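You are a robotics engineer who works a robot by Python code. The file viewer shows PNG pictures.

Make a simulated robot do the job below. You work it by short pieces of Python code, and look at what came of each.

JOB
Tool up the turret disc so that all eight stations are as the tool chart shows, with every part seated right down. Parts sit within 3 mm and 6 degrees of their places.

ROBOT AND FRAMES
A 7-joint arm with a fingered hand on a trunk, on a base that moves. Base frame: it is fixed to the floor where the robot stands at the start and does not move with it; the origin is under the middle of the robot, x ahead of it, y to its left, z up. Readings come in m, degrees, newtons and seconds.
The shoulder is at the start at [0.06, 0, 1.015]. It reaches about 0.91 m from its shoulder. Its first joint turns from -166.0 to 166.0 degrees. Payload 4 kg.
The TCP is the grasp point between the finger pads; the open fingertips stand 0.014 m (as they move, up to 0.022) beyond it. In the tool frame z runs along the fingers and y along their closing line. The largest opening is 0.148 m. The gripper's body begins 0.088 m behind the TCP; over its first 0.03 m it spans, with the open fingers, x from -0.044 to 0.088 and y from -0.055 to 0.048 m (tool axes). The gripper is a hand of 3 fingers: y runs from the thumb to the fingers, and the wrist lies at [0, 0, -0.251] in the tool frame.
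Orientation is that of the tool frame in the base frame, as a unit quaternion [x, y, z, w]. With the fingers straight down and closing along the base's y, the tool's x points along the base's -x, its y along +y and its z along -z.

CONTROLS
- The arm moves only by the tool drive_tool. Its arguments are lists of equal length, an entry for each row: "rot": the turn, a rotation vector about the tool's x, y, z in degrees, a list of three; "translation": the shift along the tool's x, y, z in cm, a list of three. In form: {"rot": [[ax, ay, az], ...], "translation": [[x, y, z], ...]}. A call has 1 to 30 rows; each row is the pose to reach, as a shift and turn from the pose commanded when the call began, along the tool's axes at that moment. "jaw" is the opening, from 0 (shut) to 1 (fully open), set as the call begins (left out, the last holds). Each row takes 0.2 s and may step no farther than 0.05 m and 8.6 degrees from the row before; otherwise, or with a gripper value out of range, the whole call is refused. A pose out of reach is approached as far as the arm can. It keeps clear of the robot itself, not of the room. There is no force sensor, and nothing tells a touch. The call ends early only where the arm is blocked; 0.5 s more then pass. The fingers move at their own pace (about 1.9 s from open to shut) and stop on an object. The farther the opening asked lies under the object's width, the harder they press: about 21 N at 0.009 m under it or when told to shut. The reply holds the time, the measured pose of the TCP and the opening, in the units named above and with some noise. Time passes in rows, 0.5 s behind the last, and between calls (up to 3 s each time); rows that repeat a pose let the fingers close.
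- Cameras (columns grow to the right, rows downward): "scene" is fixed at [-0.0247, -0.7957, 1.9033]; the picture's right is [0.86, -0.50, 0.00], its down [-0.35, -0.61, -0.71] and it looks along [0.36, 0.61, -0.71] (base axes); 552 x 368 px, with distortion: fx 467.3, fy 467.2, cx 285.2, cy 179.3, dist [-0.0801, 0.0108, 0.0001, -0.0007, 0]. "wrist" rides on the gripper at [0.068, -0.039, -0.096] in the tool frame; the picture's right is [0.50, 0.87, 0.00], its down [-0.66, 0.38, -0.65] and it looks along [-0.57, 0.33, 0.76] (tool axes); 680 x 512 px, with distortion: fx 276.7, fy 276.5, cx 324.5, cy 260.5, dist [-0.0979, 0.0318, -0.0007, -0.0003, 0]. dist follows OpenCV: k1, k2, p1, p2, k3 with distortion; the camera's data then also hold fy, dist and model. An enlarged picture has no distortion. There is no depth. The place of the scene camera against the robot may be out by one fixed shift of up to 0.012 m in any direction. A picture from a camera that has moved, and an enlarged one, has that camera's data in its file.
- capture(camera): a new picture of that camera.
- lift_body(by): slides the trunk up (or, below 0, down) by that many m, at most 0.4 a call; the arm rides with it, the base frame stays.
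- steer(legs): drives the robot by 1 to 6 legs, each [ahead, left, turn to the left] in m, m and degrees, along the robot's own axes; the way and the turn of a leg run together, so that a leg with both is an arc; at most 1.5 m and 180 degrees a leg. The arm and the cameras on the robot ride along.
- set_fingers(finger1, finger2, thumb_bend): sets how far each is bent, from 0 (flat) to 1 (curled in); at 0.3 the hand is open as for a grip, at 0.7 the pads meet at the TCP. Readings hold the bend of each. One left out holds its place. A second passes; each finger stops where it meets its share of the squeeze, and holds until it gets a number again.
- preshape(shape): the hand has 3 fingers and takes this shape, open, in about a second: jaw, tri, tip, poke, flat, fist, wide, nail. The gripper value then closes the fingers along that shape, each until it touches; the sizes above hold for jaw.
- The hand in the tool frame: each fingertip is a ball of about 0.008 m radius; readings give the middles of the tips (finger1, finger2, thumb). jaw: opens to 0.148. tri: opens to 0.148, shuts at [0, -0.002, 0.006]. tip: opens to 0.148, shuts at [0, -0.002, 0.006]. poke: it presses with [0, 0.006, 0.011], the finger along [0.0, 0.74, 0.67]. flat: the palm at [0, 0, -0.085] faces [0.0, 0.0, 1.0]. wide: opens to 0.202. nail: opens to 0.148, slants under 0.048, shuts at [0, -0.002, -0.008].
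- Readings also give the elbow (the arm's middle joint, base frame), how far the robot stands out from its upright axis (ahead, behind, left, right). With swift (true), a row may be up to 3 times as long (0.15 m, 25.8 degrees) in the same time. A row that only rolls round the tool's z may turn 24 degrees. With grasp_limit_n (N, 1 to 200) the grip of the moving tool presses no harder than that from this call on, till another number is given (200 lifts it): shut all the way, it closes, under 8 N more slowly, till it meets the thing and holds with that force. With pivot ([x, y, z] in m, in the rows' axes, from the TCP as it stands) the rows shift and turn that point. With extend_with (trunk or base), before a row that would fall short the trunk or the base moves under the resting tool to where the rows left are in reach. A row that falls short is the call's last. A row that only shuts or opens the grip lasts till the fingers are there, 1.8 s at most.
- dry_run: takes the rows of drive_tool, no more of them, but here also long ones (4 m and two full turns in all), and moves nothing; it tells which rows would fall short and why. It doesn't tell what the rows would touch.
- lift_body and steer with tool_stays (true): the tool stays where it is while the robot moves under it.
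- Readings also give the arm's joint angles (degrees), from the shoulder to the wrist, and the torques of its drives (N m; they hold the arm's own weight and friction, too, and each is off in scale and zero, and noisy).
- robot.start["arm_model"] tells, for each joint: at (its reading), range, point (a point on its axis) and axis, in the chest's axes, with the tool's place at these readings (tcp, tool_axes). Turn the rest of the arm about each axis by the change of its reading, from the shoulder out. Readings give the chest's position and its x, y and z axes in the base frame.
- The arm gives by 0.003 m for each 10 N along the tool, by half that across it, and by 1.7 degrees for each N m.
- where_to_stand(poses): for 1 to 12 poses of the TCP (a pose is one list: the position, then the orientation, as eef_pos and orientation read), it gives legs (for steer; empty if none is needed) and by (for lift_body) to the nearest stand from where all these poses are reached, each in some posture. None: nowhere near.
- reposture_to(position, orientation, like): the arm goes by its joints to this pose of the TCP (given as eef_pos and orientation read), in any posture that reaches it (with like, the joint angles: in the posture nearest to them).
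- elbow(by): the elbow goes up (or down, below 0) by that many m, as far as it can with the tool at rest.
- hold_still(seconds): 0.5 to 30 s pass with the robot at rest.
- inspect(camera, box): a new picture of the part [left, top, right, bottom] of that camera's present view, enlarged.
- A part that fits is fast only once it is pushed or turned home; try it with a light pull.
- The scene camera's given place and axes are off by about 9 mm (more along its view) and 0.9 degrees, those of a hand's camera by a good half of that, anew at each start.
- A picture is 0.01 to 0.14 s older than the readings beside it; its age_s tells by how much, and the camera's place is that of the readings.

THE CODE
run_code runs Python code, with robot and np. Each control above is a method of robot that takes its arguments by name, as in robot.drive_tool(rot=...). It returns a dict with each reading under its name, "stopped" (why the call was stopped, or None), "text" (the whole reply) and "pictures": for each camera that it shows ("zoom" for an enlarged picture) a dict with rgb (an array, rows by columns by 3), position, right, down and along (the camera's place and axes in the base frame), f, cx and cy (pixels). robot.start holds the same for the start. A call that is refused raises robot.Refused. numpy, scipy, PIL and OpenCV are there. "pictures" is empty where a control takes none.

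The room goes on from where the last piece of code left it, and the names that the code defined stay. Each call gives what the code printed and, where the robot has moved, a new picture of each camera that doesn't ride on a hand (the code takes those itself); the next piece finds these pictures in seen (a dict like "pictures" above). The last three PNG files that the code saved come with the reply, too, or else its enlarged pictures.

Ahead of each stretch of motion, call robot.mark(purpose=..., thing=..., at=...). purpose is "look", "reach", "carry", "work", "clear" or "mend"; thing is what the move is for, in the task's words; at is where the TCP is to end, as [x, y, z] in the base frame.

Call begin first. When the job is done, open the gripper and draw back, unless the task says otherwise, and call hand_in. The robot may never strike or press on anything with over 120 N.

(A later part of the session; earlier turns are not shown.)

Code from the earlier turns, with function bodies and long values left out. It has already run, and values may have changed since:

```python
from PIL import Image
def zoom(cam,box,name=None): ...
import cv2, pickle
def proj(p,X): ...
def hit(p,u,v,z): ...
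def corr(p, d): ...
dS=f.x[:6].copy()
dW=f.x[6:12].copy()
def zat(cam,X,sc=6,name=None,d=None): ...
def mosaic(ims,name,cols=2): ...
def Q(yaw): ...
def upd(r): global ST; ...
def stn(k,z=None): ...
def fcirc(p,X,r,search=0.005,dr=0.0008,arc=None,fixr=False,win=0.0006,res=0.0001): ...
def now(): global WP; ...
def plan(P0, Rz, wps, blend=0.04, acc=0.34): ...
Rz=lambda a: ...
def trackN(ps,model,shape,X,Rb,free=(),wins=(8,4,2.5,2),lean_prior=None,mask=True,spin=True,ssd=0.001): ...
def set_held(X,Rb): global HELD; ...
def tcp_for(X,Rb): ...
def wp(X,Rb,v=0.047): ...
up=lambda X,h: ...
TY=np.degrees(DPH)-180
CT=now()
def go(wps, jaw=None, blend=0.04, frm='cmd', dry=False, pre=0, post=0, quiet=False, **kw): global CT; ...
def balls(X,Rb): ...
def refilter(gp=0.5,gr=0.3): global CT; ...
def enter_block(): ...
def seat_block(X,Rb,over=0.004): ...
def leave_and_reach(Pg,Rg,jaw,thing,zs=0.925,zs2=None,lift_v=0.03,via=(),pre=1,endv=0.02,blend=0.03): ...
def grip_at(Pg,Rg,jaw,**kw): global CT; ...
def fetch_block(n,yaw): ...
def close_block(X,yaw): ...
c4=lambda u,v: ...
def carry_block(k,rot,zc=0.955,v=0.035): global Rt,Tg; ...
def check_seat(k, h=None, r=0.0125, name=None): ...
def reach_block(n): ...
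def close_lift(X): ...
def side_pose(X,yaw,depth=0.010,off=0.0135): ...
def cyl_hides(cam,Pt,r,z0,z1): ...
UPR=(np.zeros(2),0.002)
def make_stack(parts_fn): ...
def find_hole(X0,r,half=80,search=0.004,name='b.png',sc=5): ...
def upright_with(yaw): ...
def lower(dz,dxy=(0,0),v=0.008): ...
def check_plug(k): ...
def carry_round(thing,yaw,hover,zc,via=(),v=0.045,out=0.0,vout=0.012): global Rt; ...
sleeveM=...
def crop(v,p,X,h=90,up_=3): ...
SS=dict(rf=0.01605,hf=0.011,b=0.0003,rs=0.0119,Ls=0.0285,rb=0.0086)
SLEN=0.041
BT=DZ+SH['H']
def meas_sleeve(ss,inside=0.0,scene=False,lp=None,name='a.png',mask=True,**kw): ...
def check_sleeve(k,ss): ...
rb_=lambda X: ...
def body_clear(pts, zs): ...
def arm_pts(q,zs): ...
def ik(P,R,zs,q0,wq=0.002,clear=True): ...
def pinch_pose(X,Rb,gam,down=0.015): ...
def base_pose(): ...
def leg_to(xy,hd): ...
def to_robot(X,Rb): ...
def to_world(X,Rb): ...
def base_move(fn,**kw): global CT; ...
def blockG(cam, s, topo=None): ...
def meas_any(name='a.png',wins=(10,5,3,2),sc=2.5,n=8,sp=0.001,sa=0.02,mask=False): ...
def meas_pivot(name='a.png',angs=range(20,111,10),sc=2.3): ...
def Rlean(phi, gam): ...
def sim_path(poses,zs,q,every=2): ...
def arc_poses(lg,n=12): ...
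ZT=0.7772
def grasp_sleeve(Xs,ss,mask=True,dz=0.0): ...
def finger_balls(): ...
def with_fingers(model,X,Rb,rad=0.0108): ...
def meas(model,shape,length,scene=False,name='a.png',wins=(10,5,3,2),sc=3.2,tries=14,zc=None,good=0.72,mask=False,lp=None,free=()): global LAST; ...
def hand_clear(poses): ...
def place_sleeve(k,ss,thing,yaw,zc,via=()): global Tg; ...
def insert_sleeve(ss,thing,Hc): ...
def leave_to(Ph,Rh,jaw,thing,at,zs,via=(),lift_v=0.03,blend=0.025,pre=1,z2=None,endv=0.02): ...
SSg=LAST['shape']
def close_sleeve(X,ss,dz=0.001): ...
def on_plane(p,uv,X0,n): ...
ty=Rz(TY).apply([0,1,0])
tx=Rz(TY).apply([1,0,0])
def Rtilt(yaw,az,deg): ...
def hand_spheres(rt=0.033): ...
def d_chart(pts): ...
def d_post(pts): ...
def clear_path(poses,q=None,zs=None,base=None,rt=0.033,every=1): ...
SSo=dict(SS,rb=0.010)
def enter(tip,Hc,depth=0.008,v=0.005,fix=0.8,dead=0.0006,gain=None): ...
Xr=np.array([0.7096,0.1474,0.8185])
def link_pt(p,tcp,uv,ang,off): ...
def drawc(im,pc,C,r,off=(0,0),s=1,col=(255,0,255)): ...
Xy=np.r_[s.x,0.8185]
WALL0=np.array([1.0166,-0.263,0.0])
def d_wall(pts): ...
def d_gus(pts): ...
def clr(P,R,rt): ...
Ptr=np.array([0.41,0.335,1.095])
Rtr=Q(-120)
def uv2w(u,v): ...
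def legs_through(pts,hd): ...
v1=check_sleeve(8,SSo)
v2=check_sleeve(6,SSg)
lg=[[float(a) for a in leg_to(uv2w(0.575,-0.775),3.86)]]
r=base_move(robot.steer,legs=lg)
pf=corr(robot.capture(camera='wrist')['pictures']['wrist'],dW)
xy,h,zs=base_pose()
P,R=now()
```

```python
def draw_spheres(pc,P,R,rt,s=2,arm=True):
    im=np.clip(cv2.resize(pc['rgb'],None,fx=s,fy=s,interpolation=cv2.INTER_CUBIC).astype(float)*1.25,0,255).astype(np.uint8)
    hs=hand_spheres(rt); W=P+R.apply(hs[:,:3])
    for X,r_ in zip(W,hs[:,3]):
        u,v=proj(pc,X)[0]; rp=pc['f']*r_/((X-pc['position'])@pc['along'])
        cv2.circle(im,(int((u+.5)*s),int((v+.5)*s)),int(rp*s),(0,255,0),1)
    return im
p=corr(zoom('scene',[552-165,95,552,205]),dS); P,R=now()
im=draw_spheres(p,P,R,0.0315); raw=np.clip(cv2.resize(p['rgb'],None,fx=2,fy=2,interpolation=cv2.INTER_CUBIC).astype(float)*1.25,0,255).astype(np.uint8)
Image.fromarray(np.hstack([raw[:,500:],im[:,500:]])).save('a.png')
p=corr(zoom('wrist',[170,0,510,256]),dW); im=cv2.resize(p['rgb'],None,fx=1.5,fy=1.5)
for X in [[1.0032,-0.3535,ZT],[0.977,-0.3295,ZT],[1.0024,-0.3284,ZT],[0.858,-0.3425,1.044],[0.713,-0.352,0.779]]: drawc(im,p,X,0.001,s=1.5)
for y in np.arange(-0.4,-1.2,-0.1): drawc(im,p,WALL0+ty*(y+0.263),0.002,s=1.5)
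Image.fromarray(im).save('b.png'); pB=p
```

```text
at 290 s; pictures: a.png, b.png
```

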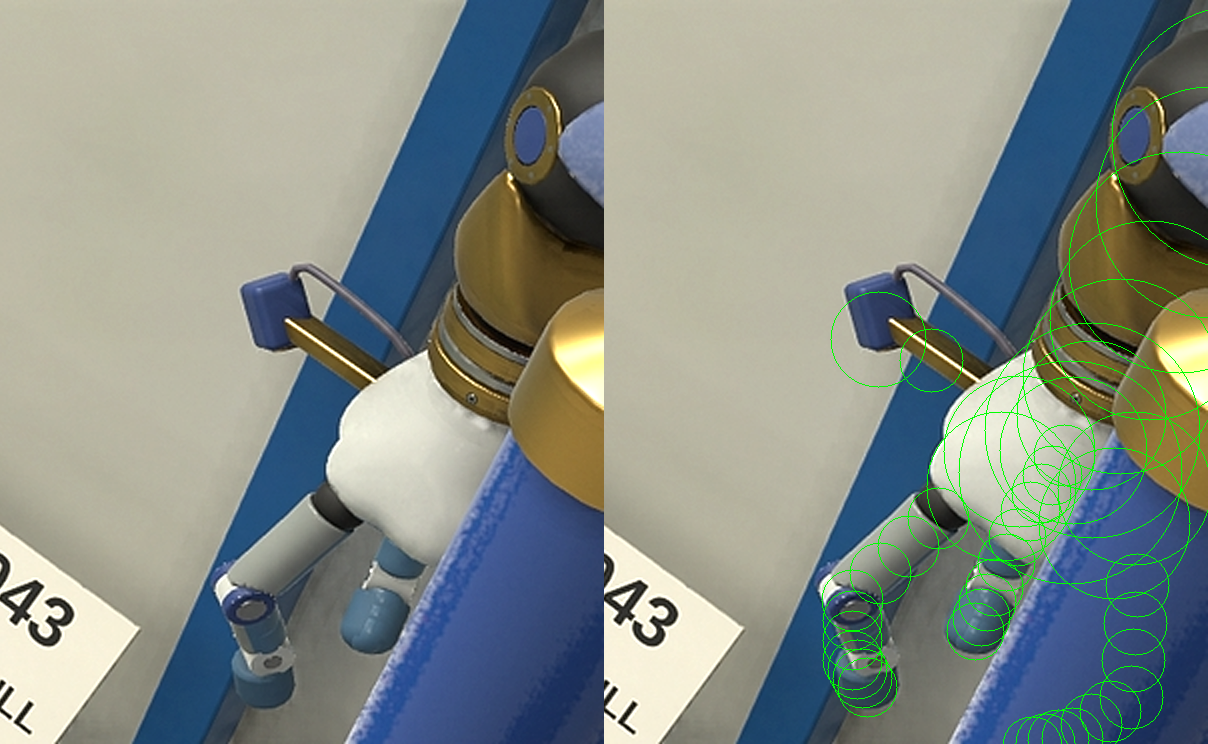

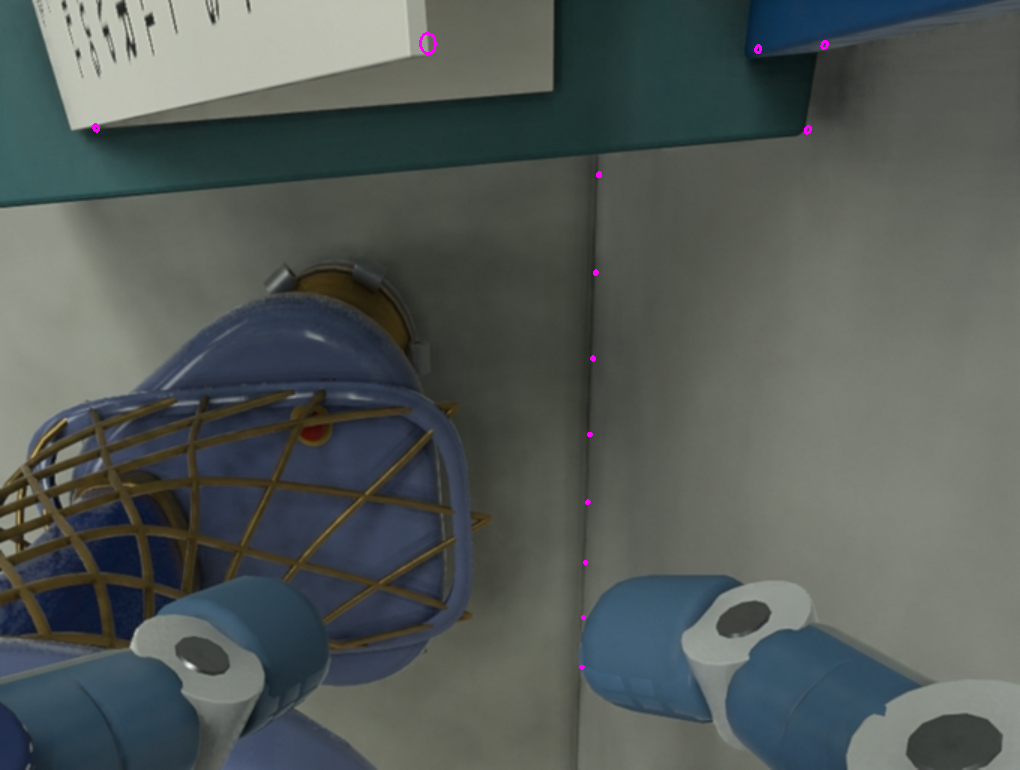

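```python
_hs0=hand_spheres
def hand_spheres(rt=0.033):
    h=_hs0(rt).copy(); h[48,3]=0.047; h[47,3]=0.041
    return np.vstack([h,[0.072,-0.041,-0.118,0.012]])
POST=np.array([0.9868,-0.3152,0]); PH=0.0143; WALL0=np.array([1.015,-0.263,0.0])
LEAN=(-120,172,8.5)
Rg=Rtilt(*LEAN); Pg=up(Xy,-0.0055)-Rg.apply([0,0,0.0065])+[-0.0012,0.0004,0]
Ph=Pg-Rg.apply([0,0,0.04])+[-0.001,0.003,0]
wps=[([0.885,-0.305,1.097],Q(-120),0.047),([0.932,-0.245,1.085],Q(-120),0.04),([0.937,-0.248,0.96],Rtilt(-120,172,1.5),0.04),(Ph,Rtilt(-120,172,7),0.02)]
poses=plan(CT[0],CT[1],wps,0.03); print(len(poses))
for P_,R_ in poses+[(Pg,Rg)]: print(P_.round(3),(clr(P_,R_,0.0315)*1000).round(0))
clear_path(poses+[(Pg,Rg)],rt=0.0315,every=3)
r=go(wps,blend=0.03,dry=True)
```

```text
16
[ 0.863 -0.421  1.094] [ 68. 154.  77. 100.]
[ 0.867 -0.401  1.095] [ 53. 139.  60.  95.]
[ 0.873 -0.366  1.096] [ 37. 117.  40.  86.]
[ 0.882 -0.323  1.096] [ 34. 101.  30.  75.]
[ 0.899 -0.288  1.093] [32. 99. 27. 56.]
[ 0.921 -0.259  1.086] [ 39. 106.  19.  32.]
[ 0.933 -0.246  1.056] [33. 96. 22. 19.]
[ 0.935 -0.247  1.018] [24. 79. 22. 18.]
[ 0.936 -0.248  0.982] [28. 69. 22. 17.]
[ 0.938 -0.249  0.958] [35. 64. 22. 16.]
[ 0.939 -0.25   0.939] [34. 60. 21. 15.]
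[ 0.941 -0.252  0.921] [34. 55. 19. 14.]
[ 0.943 -0.254  0.902] [40. 51. 18. 13.]
[ 0.945 -0.256  0.884] [40. 47. 16. 12.]
[ 0.947 -0.258  0.866] [34. 44. 14. 11.]
[ 0.948 -0.259  0.859] [32. 42. 13. 10.]
[ 0.955 -0.262  0.819] [19. 35.  5.  5.]
[ 0.863 -0.421  1.094] [-69.   3. -13. 114.   1.  63.  90.] e 0.000 hand: chart 0.068 post 0.077 wall 0.100 arm: chart 0.268 post 0.100
[ 0.882 -0.323  1.096] [-70.  19. -11.  93.   4.  69.  91.] e 0.000 hand: chart 0.034 post 0.030 wall 0.075 arm: chart 0.260 post 0.048
[ 0.933 -0.246  1.056] [-66.  37. -10.  72.   6.  72.  89.] e 0.000 hand: chart 0.033 post 0.022 wall 0.019 arm: chart 0.230 post 0.020
[ 0.938 -0.249  0.958] [-67.  42. -10.  80.   6.  57.  89.] e 0.000 hand: chart 0.035 post 0.022 wall 0.016 arm: chart 0.137 post 0.021
[ 0.943 -0.254  0.902] [-68.  47. -11.  84.   5.  49.  90.] e 0.000 hand: chart 0.040 post 0.018 wall 0.013 arm: chart 0.084 post 0.025
[ 0.948 -0.259  0.859] [-69.  51. -12.  86.   4.  42.  92.] e 0.000 hand: chart 0.032 post 0.013 wall 0.010 arm: chart 0.046 post 0.029
[ 0.955 -0.262  0.819] [-69.  55. -13.  86.   4.  38.  92.] e 0.000 hand: chart 0.019 post 0.005 wall 0.005 arm: chart 0.022 post 0.027
16 rows: every row is in reach
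fingertips at the last pose, as now bent (base frame): [[0.974, -0.241, 0.855], [0.948, -0.288, 0.853], [0.92, -0.241, 0.849]]
at 290 s; pictures: scene
```

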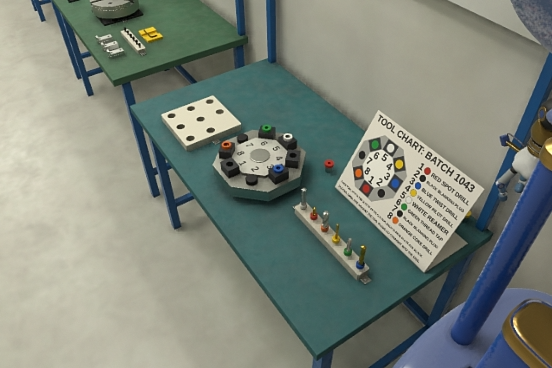

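```python
robot.mark(purpose='reach',thing='yellow sleeve',at=Pg.tolist())
r=go([([0.885,-0.305,1.097],Q(-120),0.04),([0.931,-0.245,1.085],Q(-120),0.035),([0.937,-0.249,0.94],Rtilt(-120,172,2.5),0.03)],blend=0.03); refilter()
print(ST['elbow'],ST['chest position'])
pf=corr(robot.capture(camera='wrist')['pictures']['wrist'],dW); Image.fromarray(pf['rgb']).save('b.png')
pY=corr(zat('wrist',Xy+[0.01,-0.02,-0.02],2.6),dW); im=cv2.resize(pY['rgb'],None,fx=1.6,fy=1.6,interpolation=cv2.INTER_CUBIC)
drawc(im,pY,Xy,0.016,s=1.6)
for sx in(-1,1):
    for sy in(-1,1): drawc(im,pY,POST+sx*PH*tx+sy*PH*ty+[0,0,ZT],0.0004,s=1.6)
Image.fromarray(im).save('a.png')
P,R=now(); pwr=corr(zat('scene',P+R.apply([0,0,-0.16]),2.6,'c.png'),dS)
```

```text
t 293.2 tcp [ 0.9346 -0.2487  0.9388] vs goal mm [-2.4  0.3 -1.2] vs aim [-2.4  0.3 -1.2] yaw -120.09 tilt [ 2.54 -0.35] open 0.0471 
   q [-66.5, 43.4, -9.5, 82.0, 5.0, 54.1, 90.3] tq [-0.24, -13.09, -1.46, -5.79, -0.04, -0.06, 0.06]
[0.7827, -0.4945, 1.3444] [0.6251, -0.7383, 1.1246]
at 293 s; pictures: scene, b.png, a.png, c.png
```

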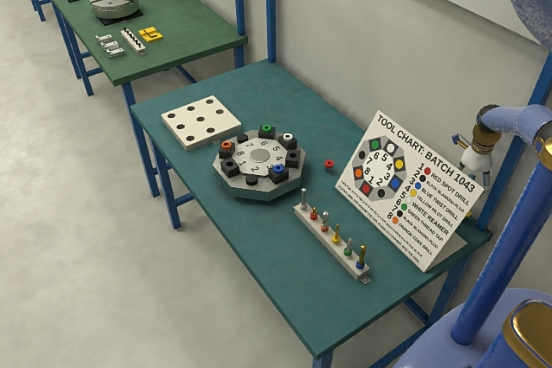

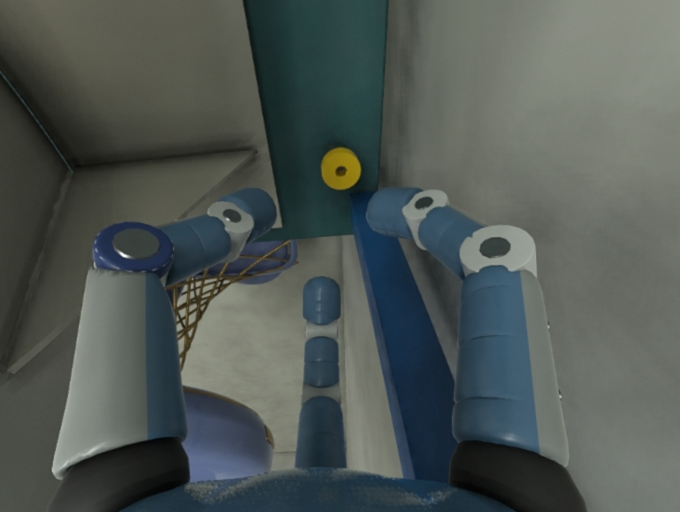

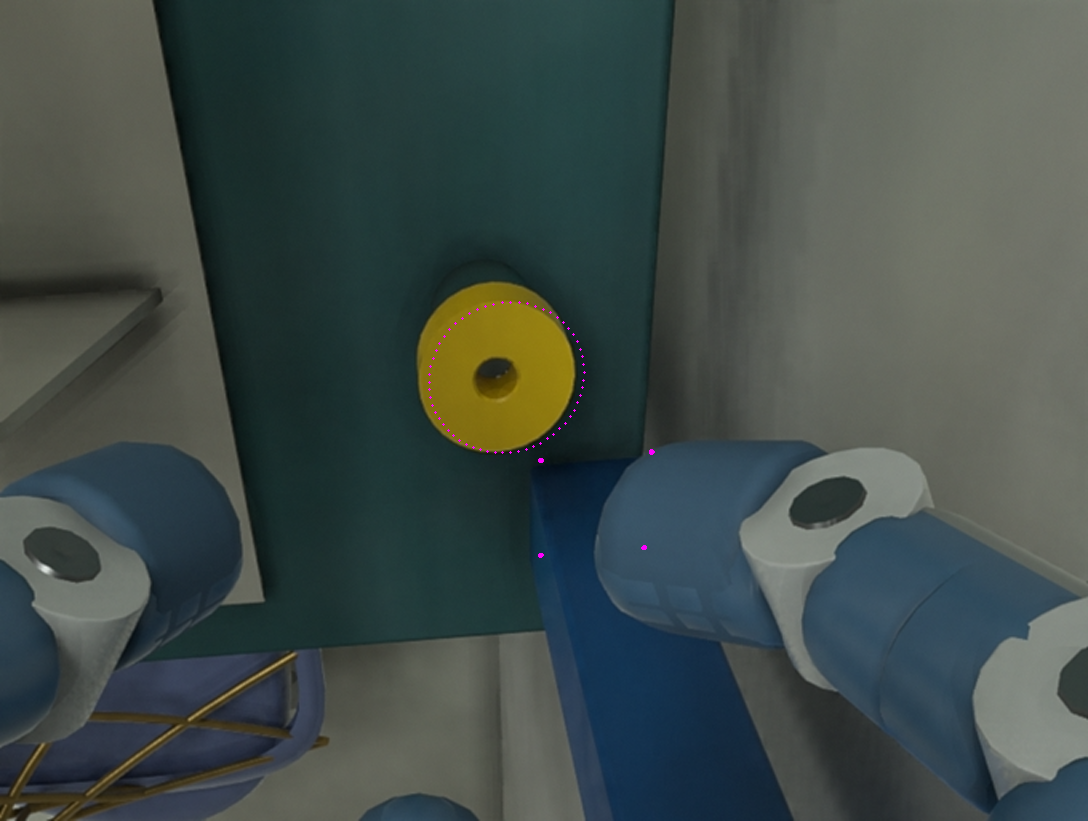

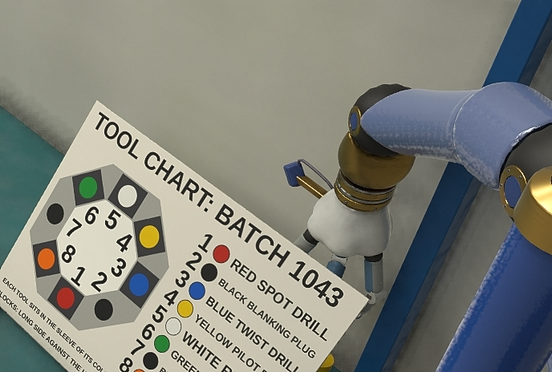

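```python
print(SS,SSg)
def fit_free(pc,X,ss,free,wins=(12,6,3,2)):
    o=trackN([pc],sleeveM,ss,X,Rz(0),free=free,wins=wins,lean_prior=UPR,spin=False,mask=False,ssd=0.002); return o
pY2=corr(zat('wrist',Xy,6),dW)
o=fcirc(pY2,Xy+[-0.002,0,0],0.016,search=0.003,dr=0.0005); print(o['C'],o.get('r'),o['inl']); Xy=o['C'].copy()
for r0 in (0.0036,0.0045):
    o2=fcirc(pY2,Xy,r0,search=0.0005,dr=0.0004,win=0.0003); print(o2['C'],o2.get('r'),o2['inl'])
Image.fromarray(cv2.resize(pY2['rgb'],None,fx=1.5,fy=1.5)).save('a.png')
for a in [(531,470),(643,457),(674,5),(648,400)]: print(hit(pY,(a[0]+.5)/1.6-.5,(a[1]+.5)/1.6-.5,ZT))
for a in [(499,640),(503,815)]: print('wall',hit(pY,(a[0]+.5)/1.6-.5,(a[1]+.5)/1.6-.5,0.0)@tx, WALL0@tx)
```

```text
{'rf': 0.01605, 'hf': 0.011, 'b': 0.0003, 'rs': 0.0119, 'Ls': 0.0285, 'rb': 0.0091} {'rf': 0.01605, 'hf': 0.011, 'b': 0.0003, 'rs': 0.0119, 'Ls': 0.0285, 'rb': 0.0069}
[ 0.9547 -0.2627  0.8185] 0.016039569782557113 0.7888888888888889
[ 0.9546 -0.2624  0.8185] 0.004380611411349338 1.0
[ 0.9546 -0.2624  0.8185] 0.004380040952108569 1.0
[ 0.9692 -0.3047  0.7772]
[ 0.9982 -0.3015  0.7772]
[ 0.9913 -0.2033  0.7772]
[ 0.9974 -0.286   0.7772]
wall 0.9955765270987984 0.9950165871420077
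wall 0.994769853853456 0.9950165871420077
at 293 s; pictures: a.png
```

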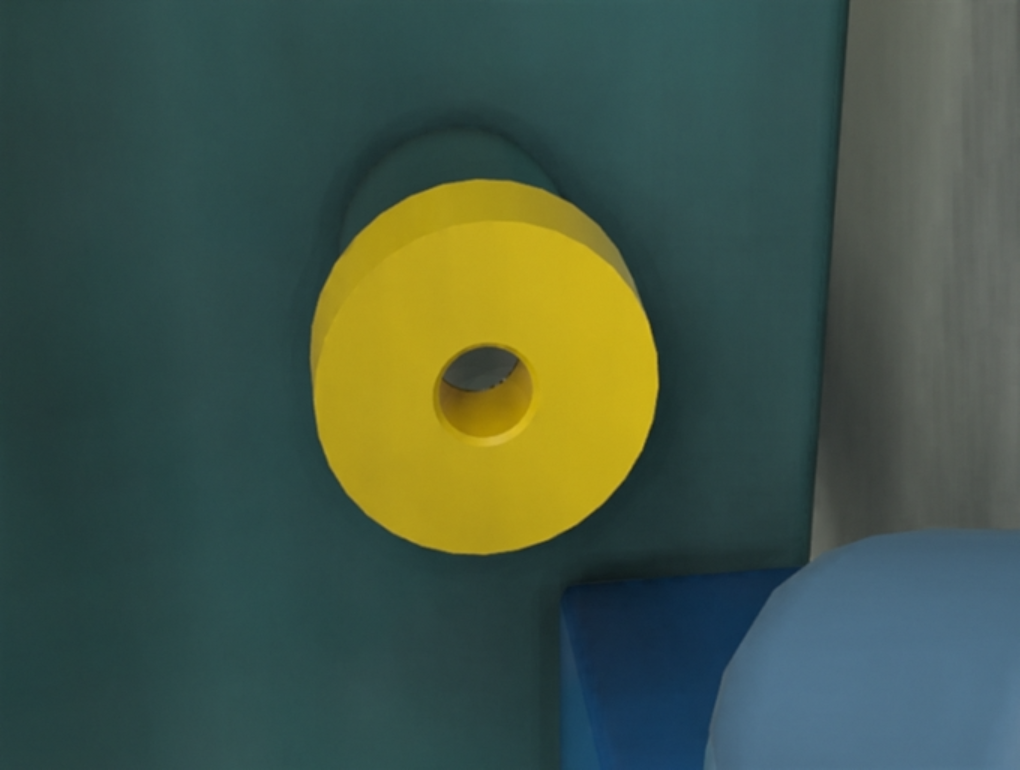

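```python
Xy=np.array([0.9546,-0.2625,0.8185]); SSy=dict(SS,rb=0.0046)
POST=np.array([0.9847,-0.3178,0]); PH=0.0147
cshift=np.array([-0.002,-0.002,0])
for lean in (6,7,8,9):
    best=[]
    for yaw in range(-130,-108,1):
        for az in range(150,200,10):
            R=Rtilt(yaw,az,lean); P=up(Xy,-0.0055)-R.apply([0,0,0.0065])+[-0.001,0.0003,0]; c=clr(P,R,0.0315); best.append((c.min(),yaw,az,c))
    b=max(best,key=lambda t:t[0]); print(lean,b[1],b[2],(b[3]*1000).round(1))
print(ST['fingertips'],ST['bend'],CT[0],now()[0])
```

```text
6 -120 190 [27.8 35.   4.8  4.6]
7 -121 190 [23.4 35.2  5.5  5. ]
8 -121 170 [19.9 35.3  5.7  5.7]
9 -122 180 [14.6 35.1  6.4  6.5]
[[0.0269, 0.0152, 0.0058], [-0.027, 0.0155, 0.0066], [-0.0005, -0.032, 0.006]] [0.57, 0.57, 0.57] [ 0.9358 -0.2489  0.9394] [ 0.9346 -0.2487  0.9388]
at 293 s; pictures: none, as the robot has not moved
```

```python
Rg=Rtilt(-121,178,7.5); Pg=up(Xy,-0.0055)-Rg.apply([0,0,0.0065])+[-0.0008,0.0003,0]
robot.mark(purpose='reach',thing='yellow sleeve',at=Pg.tolist())
Pm=Pg-Rg.apply([0,0,0.028])+[-0.0003,0.001,0]
r=go([(Pm,Rg,0.025),(Pg,Rg,0.009)],blend=0.01,frm='meas'); refilter()
pY3=corr(zat('wrist',Xy,3.2),dW)
set_held(Xy,Rz(0)); X,Rb,tip=meas(sleeveM,SSy,SLEN,sc=3.6,lp=UPR); print(balls(X,Rb))
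pf=corr(robot.capture(camera='wrist')['pictures']['wrist'],dW); Image.fromarray(pf['rgb']).save('b.png')
P,R=now(); pwr=corr(zat('scene',P+R.apply([0,0,-0.2]),3.5,'c.png'),dS)
```

```text
t 295.4 tcp [ 0.9543 -0.2604  0.8198] vs goal mm [1.4 1.8 0.3] vs aim [ 0.2  1.9 -0.3] yaw -120.44 tilt [ 7.42 -0.21] open 0.0471 
   q [-67.5, 54.7, -11.2, 85.9, 3.8, 36.9, 92.4] tq [-0.39, -13.91, -1.54, -4.84, -0.07, -0.04, 0.08]
wrist top [ 0.9554 -0.2623  0.8194] yaw 0.00 lean(top toward x,y) [ 0.03 -0.05] [(163, 198, 0.22)]
   lower tip [ 0.9554 -0.2623  0.7784] in hand mm [-1.1  1.9  0.6]
[[26.2, 17.3, -1.9], [-0.7, -29.3, -6.0], [-27.9, 17.7, -9.2]]
at 295 s; pictures: scene, a.png, b.png, c.png
```

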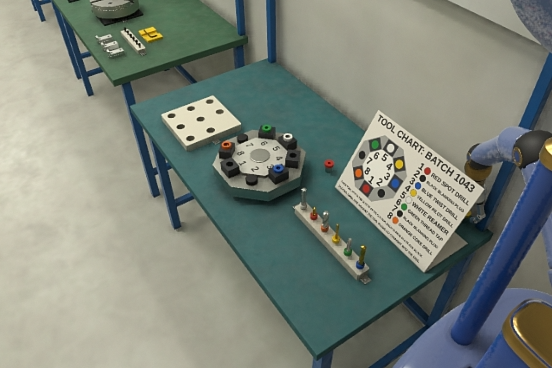

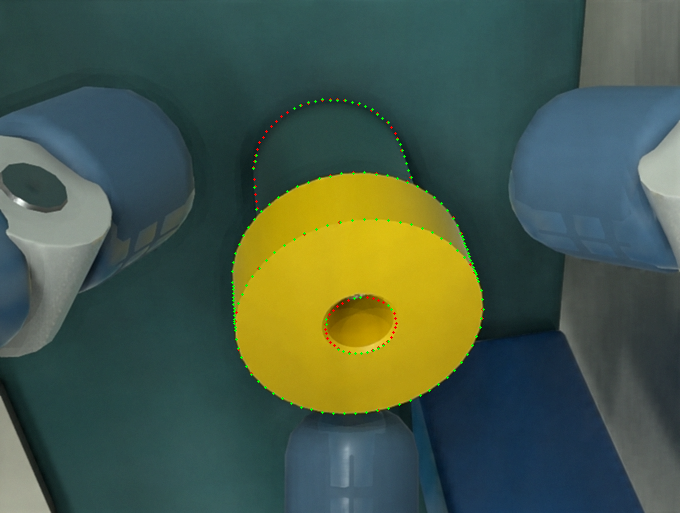

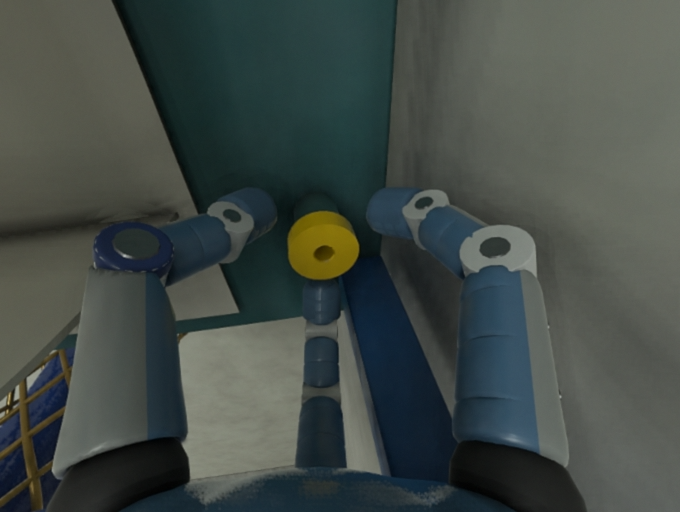

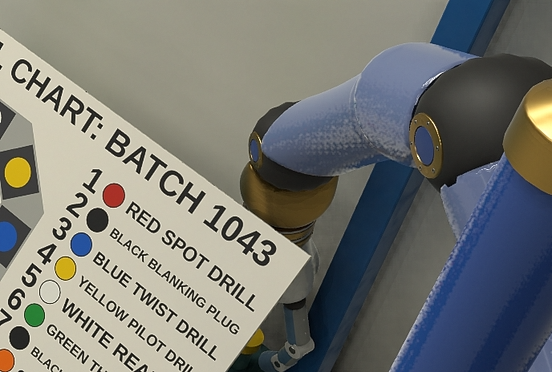

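```python
P,R=now(); grip_at(P+[0.0002,-0.0014,-0.002],R,0.12)
set_held(X,Rz(0)); X,Rb,tip=meas(sleeveM,SSy,SLEN,sc=3.6,lp=(np.array([-0.03,0]),0.06)); print(balls(X,Rb)); print(ST['joint torques'])
```

```text
grip t 296.3 open 0.0297 bend [0.64, 0.63, 0.62] tips [[0.0179, 0.01, 0.0053], [-0.0189, 0.0097, 0.0045], [-0.0009, -0.0206, 0.0045]] tcp [ 0.9552 -0.2611  0.8178] None
wrist top [ 0.9551 -0.2622  0.8193] yaw 0.01 lean(top toward x,y) [-2.92  0.48] [(131, 156, 0.46)]
   lower tip [ 0.9572 -0.2626  0.7783] in hand mm [-1.   0.6 -1.5]
[[18.1, 11.5, -5.3], [-0.8, -20.0, -6.2], [-17.7, 10.9, -7.4]]
[-0.04, -13.47, -1.5, -5.35, -0.05, -0.05, 0.03]
at 296 s; pictures: scene, a.png
```

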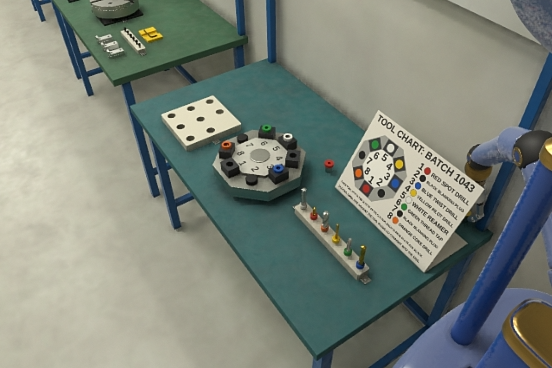

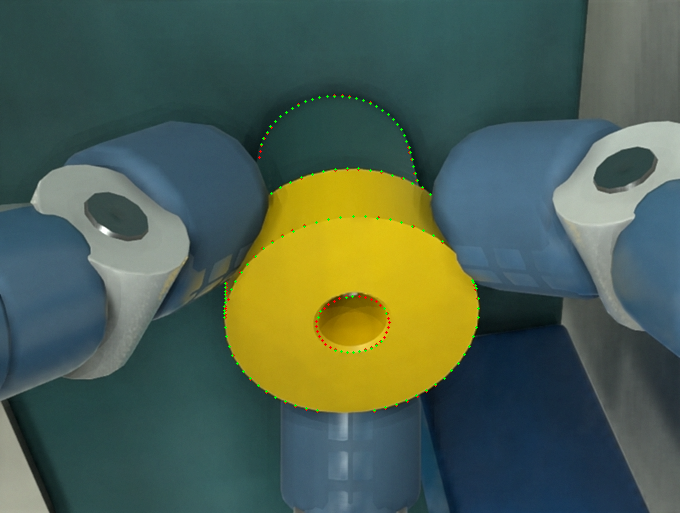

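```python
Tg=stn(4,BT+SS['hf']); robot.mark(purpose='carry',thing='yellow sleeve',at=Tg.tolist())
h0=HELD[0].copy(); Pc,Rc=CT
wps=[(Pc+[-0.004,0.002,0.03],Rc,0.015),([0.937,-0.249,0.94],Rtilt(-120,172,2.5),0.03),([0.930,-0.246,1.09],Q(-120),0.04),([0.885,-0.305,1.11],Q(-120),0.04),([0.8615,-0.40,1.11],Q(-120),0.047)]
ps=plan(Pc,Rc,wps,[0.01,0.03,0.03,0.03,0.03]); c=np.array([clr(P_,R_,0.022) for P_,R_ in ps]); print((c*1000).round(0).T)
sl=np.array([P_+R_.apply([0,0,0.035]) for P_,R_ in ps]); print((d_chart(sl)-0.016).min(),(d_post(sl)-0.016).min())
if c.min()>0.004:
    r=go(wps,blend=[0.01,0.03,0.03,0.03,0.03]); refilter()
    X,Rb,tip=meas_sleeve(SSy); print(balls(X,Rb),'shift mm',((HELD[0]-h0)*1000).round(1))
```

```text
[[ 24.  28.  33.  40.  35.  32.  28.  26.  41.  48.  45.  47.  50.  61.  65.]
 [ 39.  41.  44.  50.  57.  63.  72.  84. 102. 114. 111. 118. 134. 147. 153.]
 [  7.   9.  12.  16.  19.  22.  24.  23.  23.  19.  28.  34.  46.  59.  64.]
 [  8.  10.  12.  15.  18.  20.  22.  23.  24.  38.  63.  82.  94. 102. 104.]]
0.019484435468074594 0.027216522730934105
t 299.8 tcp [ 0.8634 -0.4004  1.1097] vs goal mm [ 1.9 -0.4 -0.3] vs aim [ 1.9 -0.4 -0.3] yaw -120.06 tilt [0.08 0.17] open 0.0299 
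   q [-67.7, 5.2, -9.7, 108.4, 1.1, 66.2, 91.1] tq [-0.24, -6.78, 0.01, -6.91, -0.02, 0.08, 0.07]
wrist top [ 0.8634 -0.4018  1.1111] yaw 0.55 lean(top toward x,y) [3.71 0.21] [(113, 155, 0.27)]
   lower tip [ 0.8607 -0.4019  1.0702] in hand mm [-1.2  0.7 -1.4]
[[18.1, 10.6, -4.7], [-0.8, -19.8, -6.1], [-17.7, 11.2, -7.1]] shift mm [-0.3  0.   0.1]
at 300 s; pictures: scene, a.png
```

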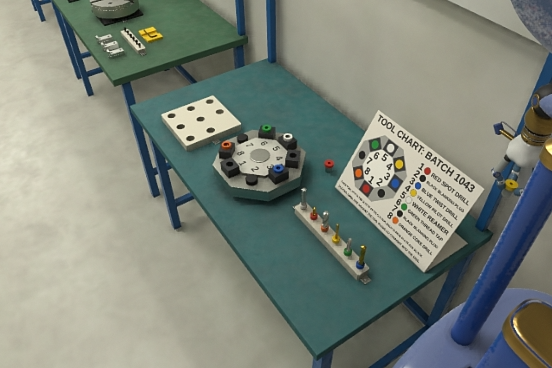

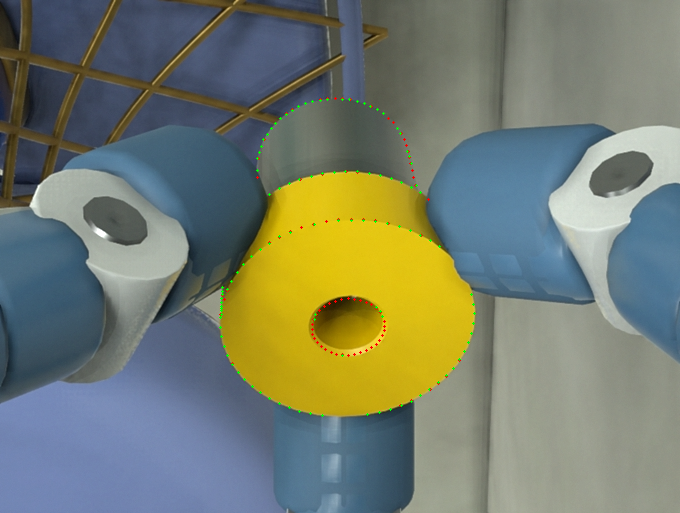

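```python
TP={'w':(0.527,0.022),'r':(0.531,-0.031),'o':(0.535,-0.086),'y':(0.539,-0.141),'g':(0.541,-0.196),'b':(0.545,-0.25)}
TS={k:corr(zat('scene',np.r_[v,0.855],6),dS) for k,v in TP.items()}
DSZ={k:corr(zat('scene',stn(k,BT+0.011),6),dS) for k in (1,3,4,5,6,8)}
lg=legs_through([uv2w(-0.06,-0.78),uv2w(-0.06,-0.08),uv2w(0.083,0.045)],3.86); print(lg)
r=base_move(robot.steer,legs=lg); print(ST['time'])
xy,h,zs=base_pose(); print('u,v',xy@tx[:2],xy@ty[:2],h)
X,Rb,tip=meas_sleeve(SSy); print(balls(X,Rb),'shift mm',((HELD[0]-h0)*1000).round(1))
mosaic([crop(TS[k]['rgb'],TS[k],np.r_[TP[k],0.86],110,2) for k in 'wroygb'],'b.png',3)
```

```text
[[-0.6340360593872727, -0.0036509557689819684, 0.4087544567231136], [5.065096578243776e-05, 0.6999999981674856, 0.0], [0.14300904444096177, 0.12498965240404114, 0.0]]
None base (array([0.0863, 0.0657]), np.float64(4.2150205946997845), np.float64(1.1239)) tcp [0.32   0.4073 1.1091] yaw -119.3 q [-67.7, 5.3, -9.7, 108.3, 1.1, 66.3, 91.1]
309.8
u,v 0.09052274955994213 0.05974790215654435 4.2150205946997845
wrist top [0.3201 0.4065 1.111 ] yaw 1.21 lean(top toward x,y) [4.23 1.06] [(132, 155, 0.28)]
   lower tip [0.3171 0.4058 1.0702] in hand mm [-0.6  0.5 -1.9]
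[[17.8, 11.3, -5.4], [-0.6, -19.4, -5.6], [-17.8, 10.6, -7.6]] shift mm [ 0.4 -0.1 -0.4]
at 310 s; pictures: scene, a.png, b.png
```

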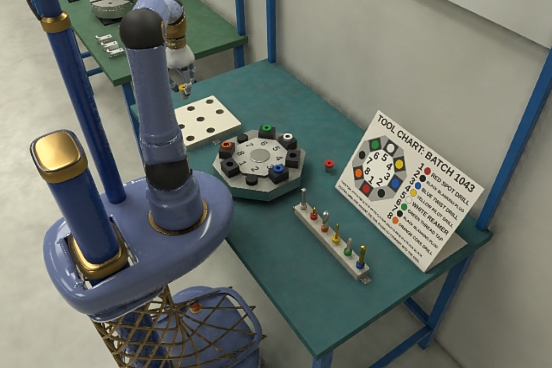

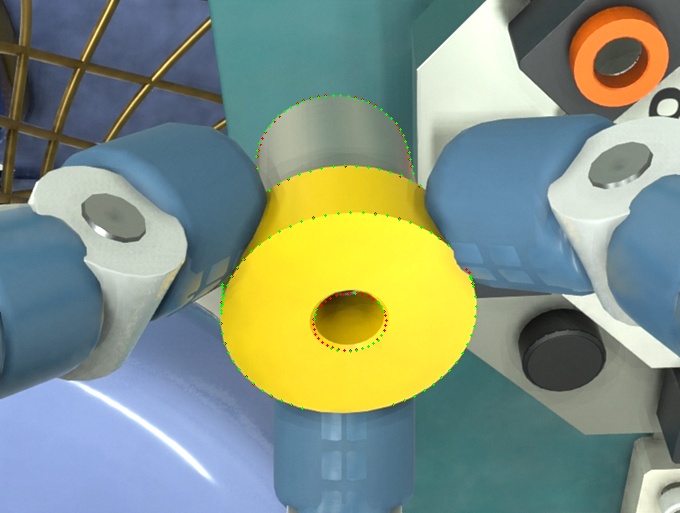

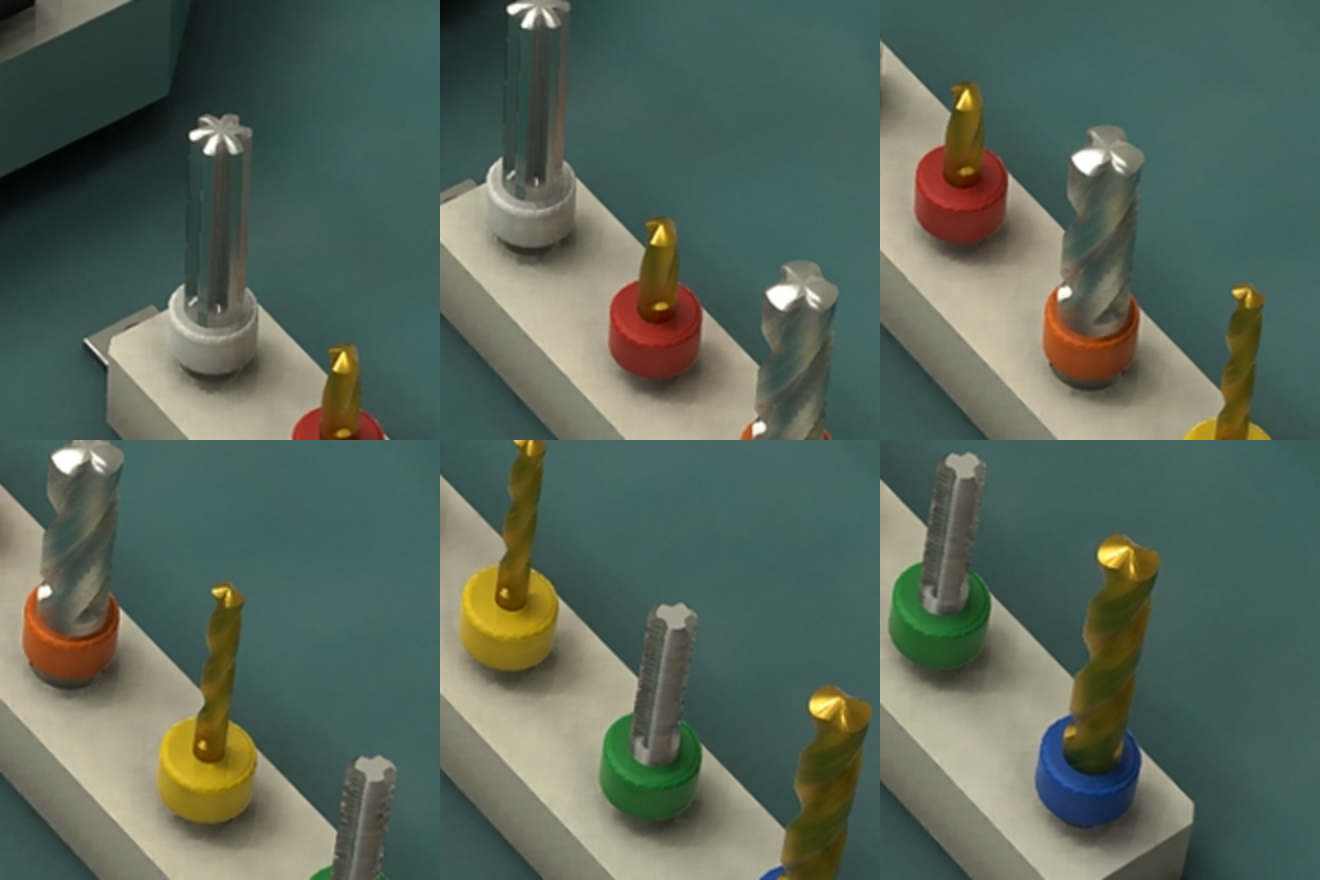

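```python
Tg=stn(4,BT+SS['hf']); Rt=upright_with(-110); Pt,Rh=tcp_for(up(Tg,0.040),Rt)
robot.mark(purpose='carry',thing='yellow sleeve',at=tcp_for(Tg,Rt)[0].tolist())
r=go([(up(Pt,0.045),Rh,0.045),(Pt,Rh,0.018)],blend=0.03); refilter()
X,Rb,tip=meas_sleeve(SSy); print(balls(X,Rb)); Hc=find_hole(stn(4,BT),0.0127); print('tip-hole mm',((tip-Hc)*1000).round(1))
```

```text
t 313.0 tcp [0.5869 0.188  0.9291] vs goal mm [ 0.6 -0.7  1.3] vs aim [ 0.6 -0.7  1.3] yaw -110.1 tilt [4.2  2.12] open 0.0306 
   q [-24.7, 30.5, -17.8, 109.9, 16.7, 37.4, 21.1] tq [0.01, -10.81, -1.13, -5.27, 0.07, -0.1, 0.03]
wrist top [0.5871 0.187  0.9308] yaw 10.40 lean(top toward x,y) [-0.33 -0.48] [(121, 148, 0.38)]
   lower tip [0.5874 0.1874 0.8898] in hand mm [-0.7  0.7 -1.8]
[[17.2, 10.4, -4.8], [-1.0, -18.6, -6.7], [-17.8, 10.9, -6.5]]
hole [0.5864 0.1871 0.8786] vs nominal mm [-0.  -0.7  0. ] inl 0.83
tip-hole mm [ 1.   0.2 11.2]
at 313 s; pictures: scene, a.png, b.png
```

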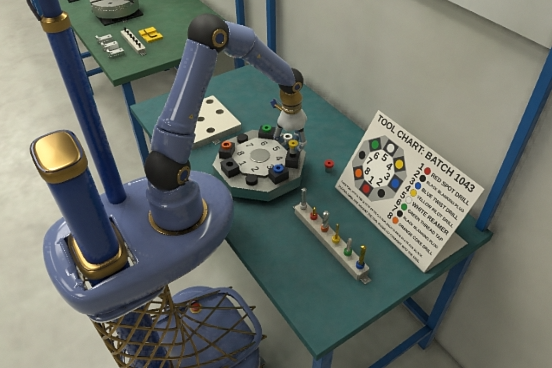

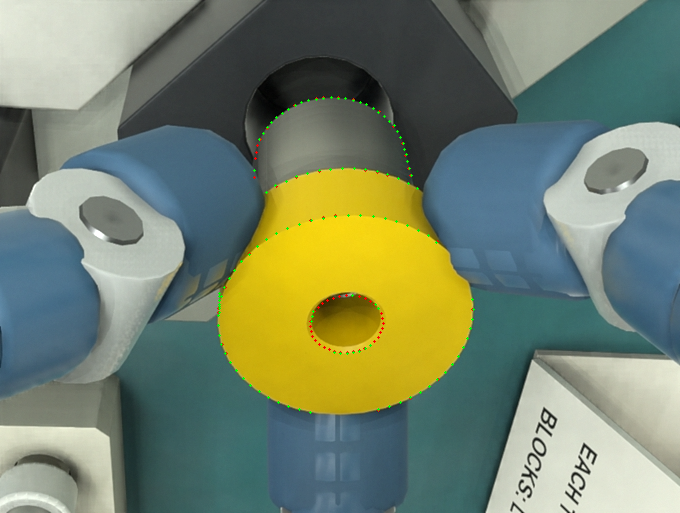

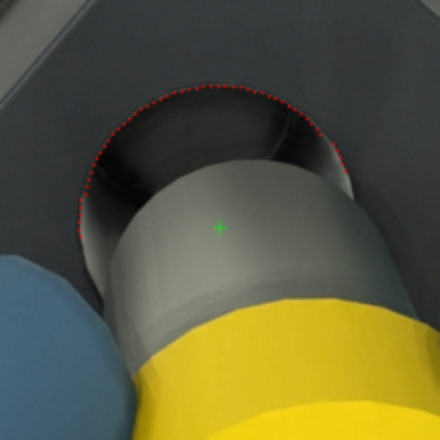

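```python
ok=insert_sleeve(SSy,'yellow sleeve',Hc); print(ok)
# red sleeve: measure from the scene camera and test grips
pR=corr(zat('scene',Xr,6),dS); o=trackN([pR],sleeveM,dict(SS,rb=0.006),Xr,Rz(0),wins=(8,4,2),lean_prior=UPR,spin=False,mask=False,free=('rb',),ssd=0.002); print(o['X'],o['shape'],o['info'])
Image.fromarray(crop(o['vis'][0],pR,Xr,70,4)).save('b.png')
for yaw in (-120,-100,-90,-80,-70,-60,-50): print(yaw,(clr(up(Xr,0.001),Q(yaw),0.033)*1000).round(0)[0], hand_clear([(stn(1,BT+0.018),Q(yaw))]))
```

```text
t 314.2 tcp [0.5866 0.1888 0.9116] vs goal mm [-0.   0.7 -0.3] vs aim [0.3 0.4 0.3] yaw -109.68 tilt [3.83 1.74] open 0.0306 
   q [-24.1, 32.8, -16.9, 109.8, 17.1, 35.5, 20.3] tq [-0.22, -11.19, -1.5, -5.32, 0.05, -0.25, 0.04]
wrist top [0.5872 0.1883 0.9138] yaw 10.82 lean(top toward x,y) [ 1.46 -0.37] [(108, 146, 0.31)]
   lower tip [0.5862 0.1886 0.8728] in hand mm [-0.2  0.9 -2.2]
[[17.4, 10.7, -6.0], [-0.6, -20.5, -6.6], [-16.5, 10.6, -7.8]]
t 315.1 tcp [0.5858 0.1878 0.8944] vs goal mm [-0.5 -0.6  0.5] vs aim [-0.5 -0.6  0.5] yaw -109.65 tilt [3.91 1.67] open 0.0306 
   q [-23.4, 34.8, -16.0, 110.1, 18.0, 33.2, 19.6] tq [-0.11, -11.19, -1.17, -5.05, 0.08, -0.34, 0.02]
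wrist top [0.5863 0.1872 0.8964] yaw 10.84 lean(top toward x,y) [ 0.08 -0.06] [(94, 120, 0.43)]
   lower tip [0.5862 0.1872 0.8554] in hand mm [-0.3  0.8 -2.1]
[[17.4, 10.8, -6.1], [-0.6, -20.4, -6.6], [-16.5, 10.8, -7.2]] [0.5864 0.1879 0.8896]
True
[0.7181 0.1574 0.8075] {'rf': 0.01605, 'hf': 0.011, 'b': 0.0003, 'rs': 0.0119, 'Ls': 0.0285, 'rb': np.float64(0.005347201177776909)} [(184, 204, 0.21)]
-120 16.0 [0.09]
-100 12.0 [0.076]
-90 17.0 [0.066]
-80 25.0 [0.059]
-70 33.0 [0.054]
-60 41.0 [0.051]
-50 46.0 [0.052]
at 315 s; pictures: scene, a.png, b.png
```

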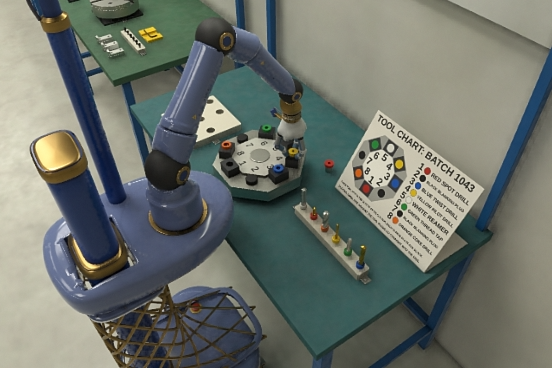

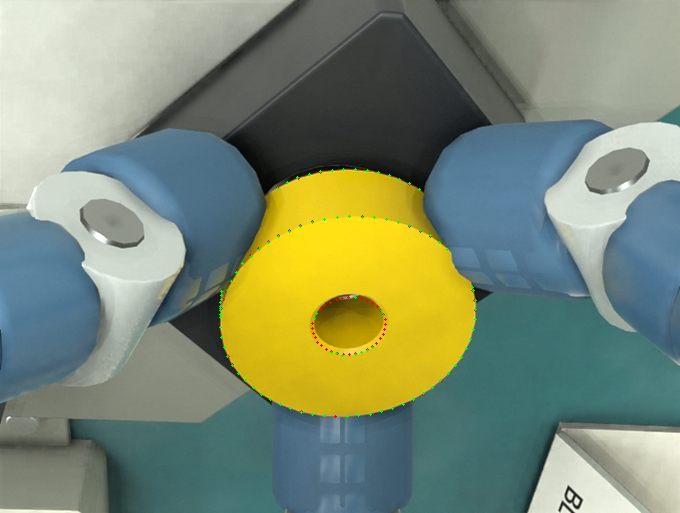

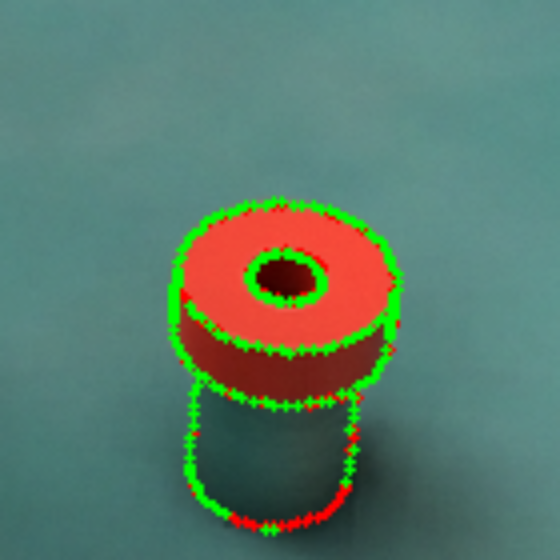

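```python
Xr=hit(pR,*proj(pR,o['X'])[0],0.8185); print(Xr); SSr=dict(SS,rb=0.0058)
Pg=up(Xr,0.001)
r=leave_to(Pg,Q(-70),0.34,'red sleeve',Pg,0.94,z2=0.915,endv=0.012)
v=check_sleeve(4,SSy); Image.fromarray(v).save('b.png')
set_held(Xr,Rz(0)); X,Rb,tip=meas(sleeveM,SSr,SLEN,sc=3.6,lp=UPR); print(balls(X,Rb))
```

```text
[0.7107 0.1478 0.8185]
t 319.1 tcp [0.7111 0.1494 0.8181] vs goal mm [ 0.4  1.6 -1.4] vs aim [ 0.4  1.6 -1.4] yaw -70.05 tilt [-0.23  0.01] open 0.05 
   q [-8.6, 59.9, -8.1, 73.3, 9.7, 47.7, -17.8] tq [0.02, -14.7, -1.05, -5.17, -0.01, 0.02, 0.03]
sleeve 4 top above nominal mm 1.0 [(151, 158, 0.19)]
wrist top [0.7109 0.1482 0.8181] yaw 0.00 lean(top toward x,y) [0.11 0.01] [(172, 196, 0.19)]
   lower tip [0.7108 0.1482 0.7771] in hand mm [-1.  -0.7 -0. ]
[[5.1, 33.5, -5.5], [26.7, -19.6, -5.5], [-32.2, -10.7, -6.3]]
at 319 s; pictures: scene, b.png, a.png
```

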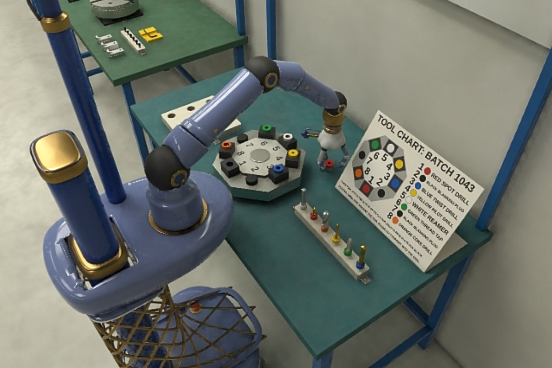

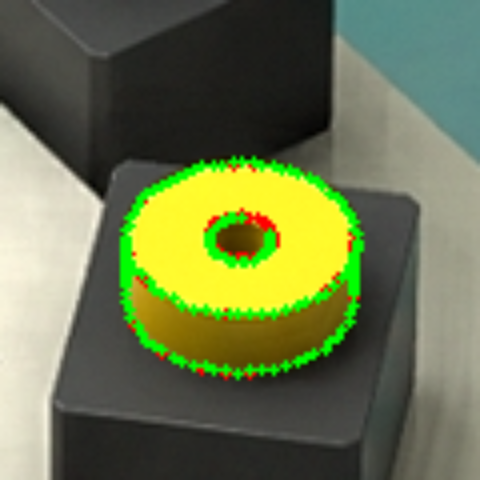

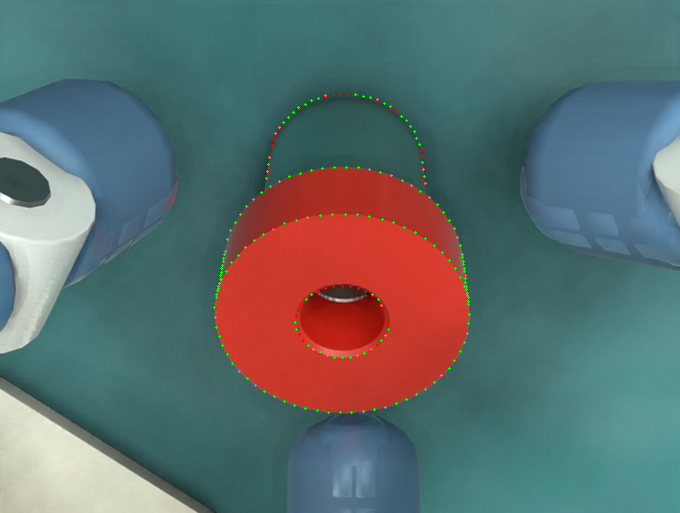

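```python
ok=close_sleeve(X,SSr,dz=0.0); print(ok)
if ok:
    X,Rb,tip,Hc=place_sleeve(1,SSr,'red sleeve',-90,0.965); print('tip-hole mm',((tip-Hc)*1000).round(1))
```

```text
off [-0.3 -1.2  0. ]
t 320.4 open 0.0285 bend [0.64, 0.63, 0.63] tips [[0.0179, 0.0108, 0.0052], [-0.0187, 0.011, 0.0052], [0.0, -0.0203, 0.0046]] tcp [0.7112 0.1493 0.8179] None
wrist top [0.7129 0.1488 0.8187] yaw 0.00 lean(top toward x,y) [0.06 0.31] [(120, 155, 0.41)]
   lower tip [0.7129 0.1486 0.7777] in hand mm [-1.   1.5 -0.8]
[[2.3, 21.0, -5.9], [15.0, -13.3, -6.1], [-20.8, -6.4, -5.4]]
True
t 324.0 tcp [0.3845 0.2563 0.9298] vs goal mm [ 1.  -0.5  1. ] vs aim [ 1.  -0.5  1. ] yaw -90.1 tilt [0.34 0.37] open 0.029 
   q [-42.9, 13.2, -9.8, 138.1, 5.0, 28.5, 33.2] tq [0.29, -7.15, -0.07, -4.08, 0.06, 0.0, 0.01]
wrist top [0.3861 0.2557 0.9308] yaw -20.06 lean(top toward x,y) [-0.12 -0.02] [(118, 146, 0.23)]
   lower tip [0.3862 0.2557 0.8898] in hand mm [-0.7  1.6 -1. ]
[[0.9, 20.1, -5.4], [14.9, -13.6, -5.9], [-19.5, -5.9, -5.9]]
hole [0.3855 0.2556 0.8786] vs nominal mm [ 0.5 -0.2  0. ] inl 0.87
tip-hole mm [ 0.7  0.  11.1]
at 324 s; pictures: scene, a.png, b.png
```

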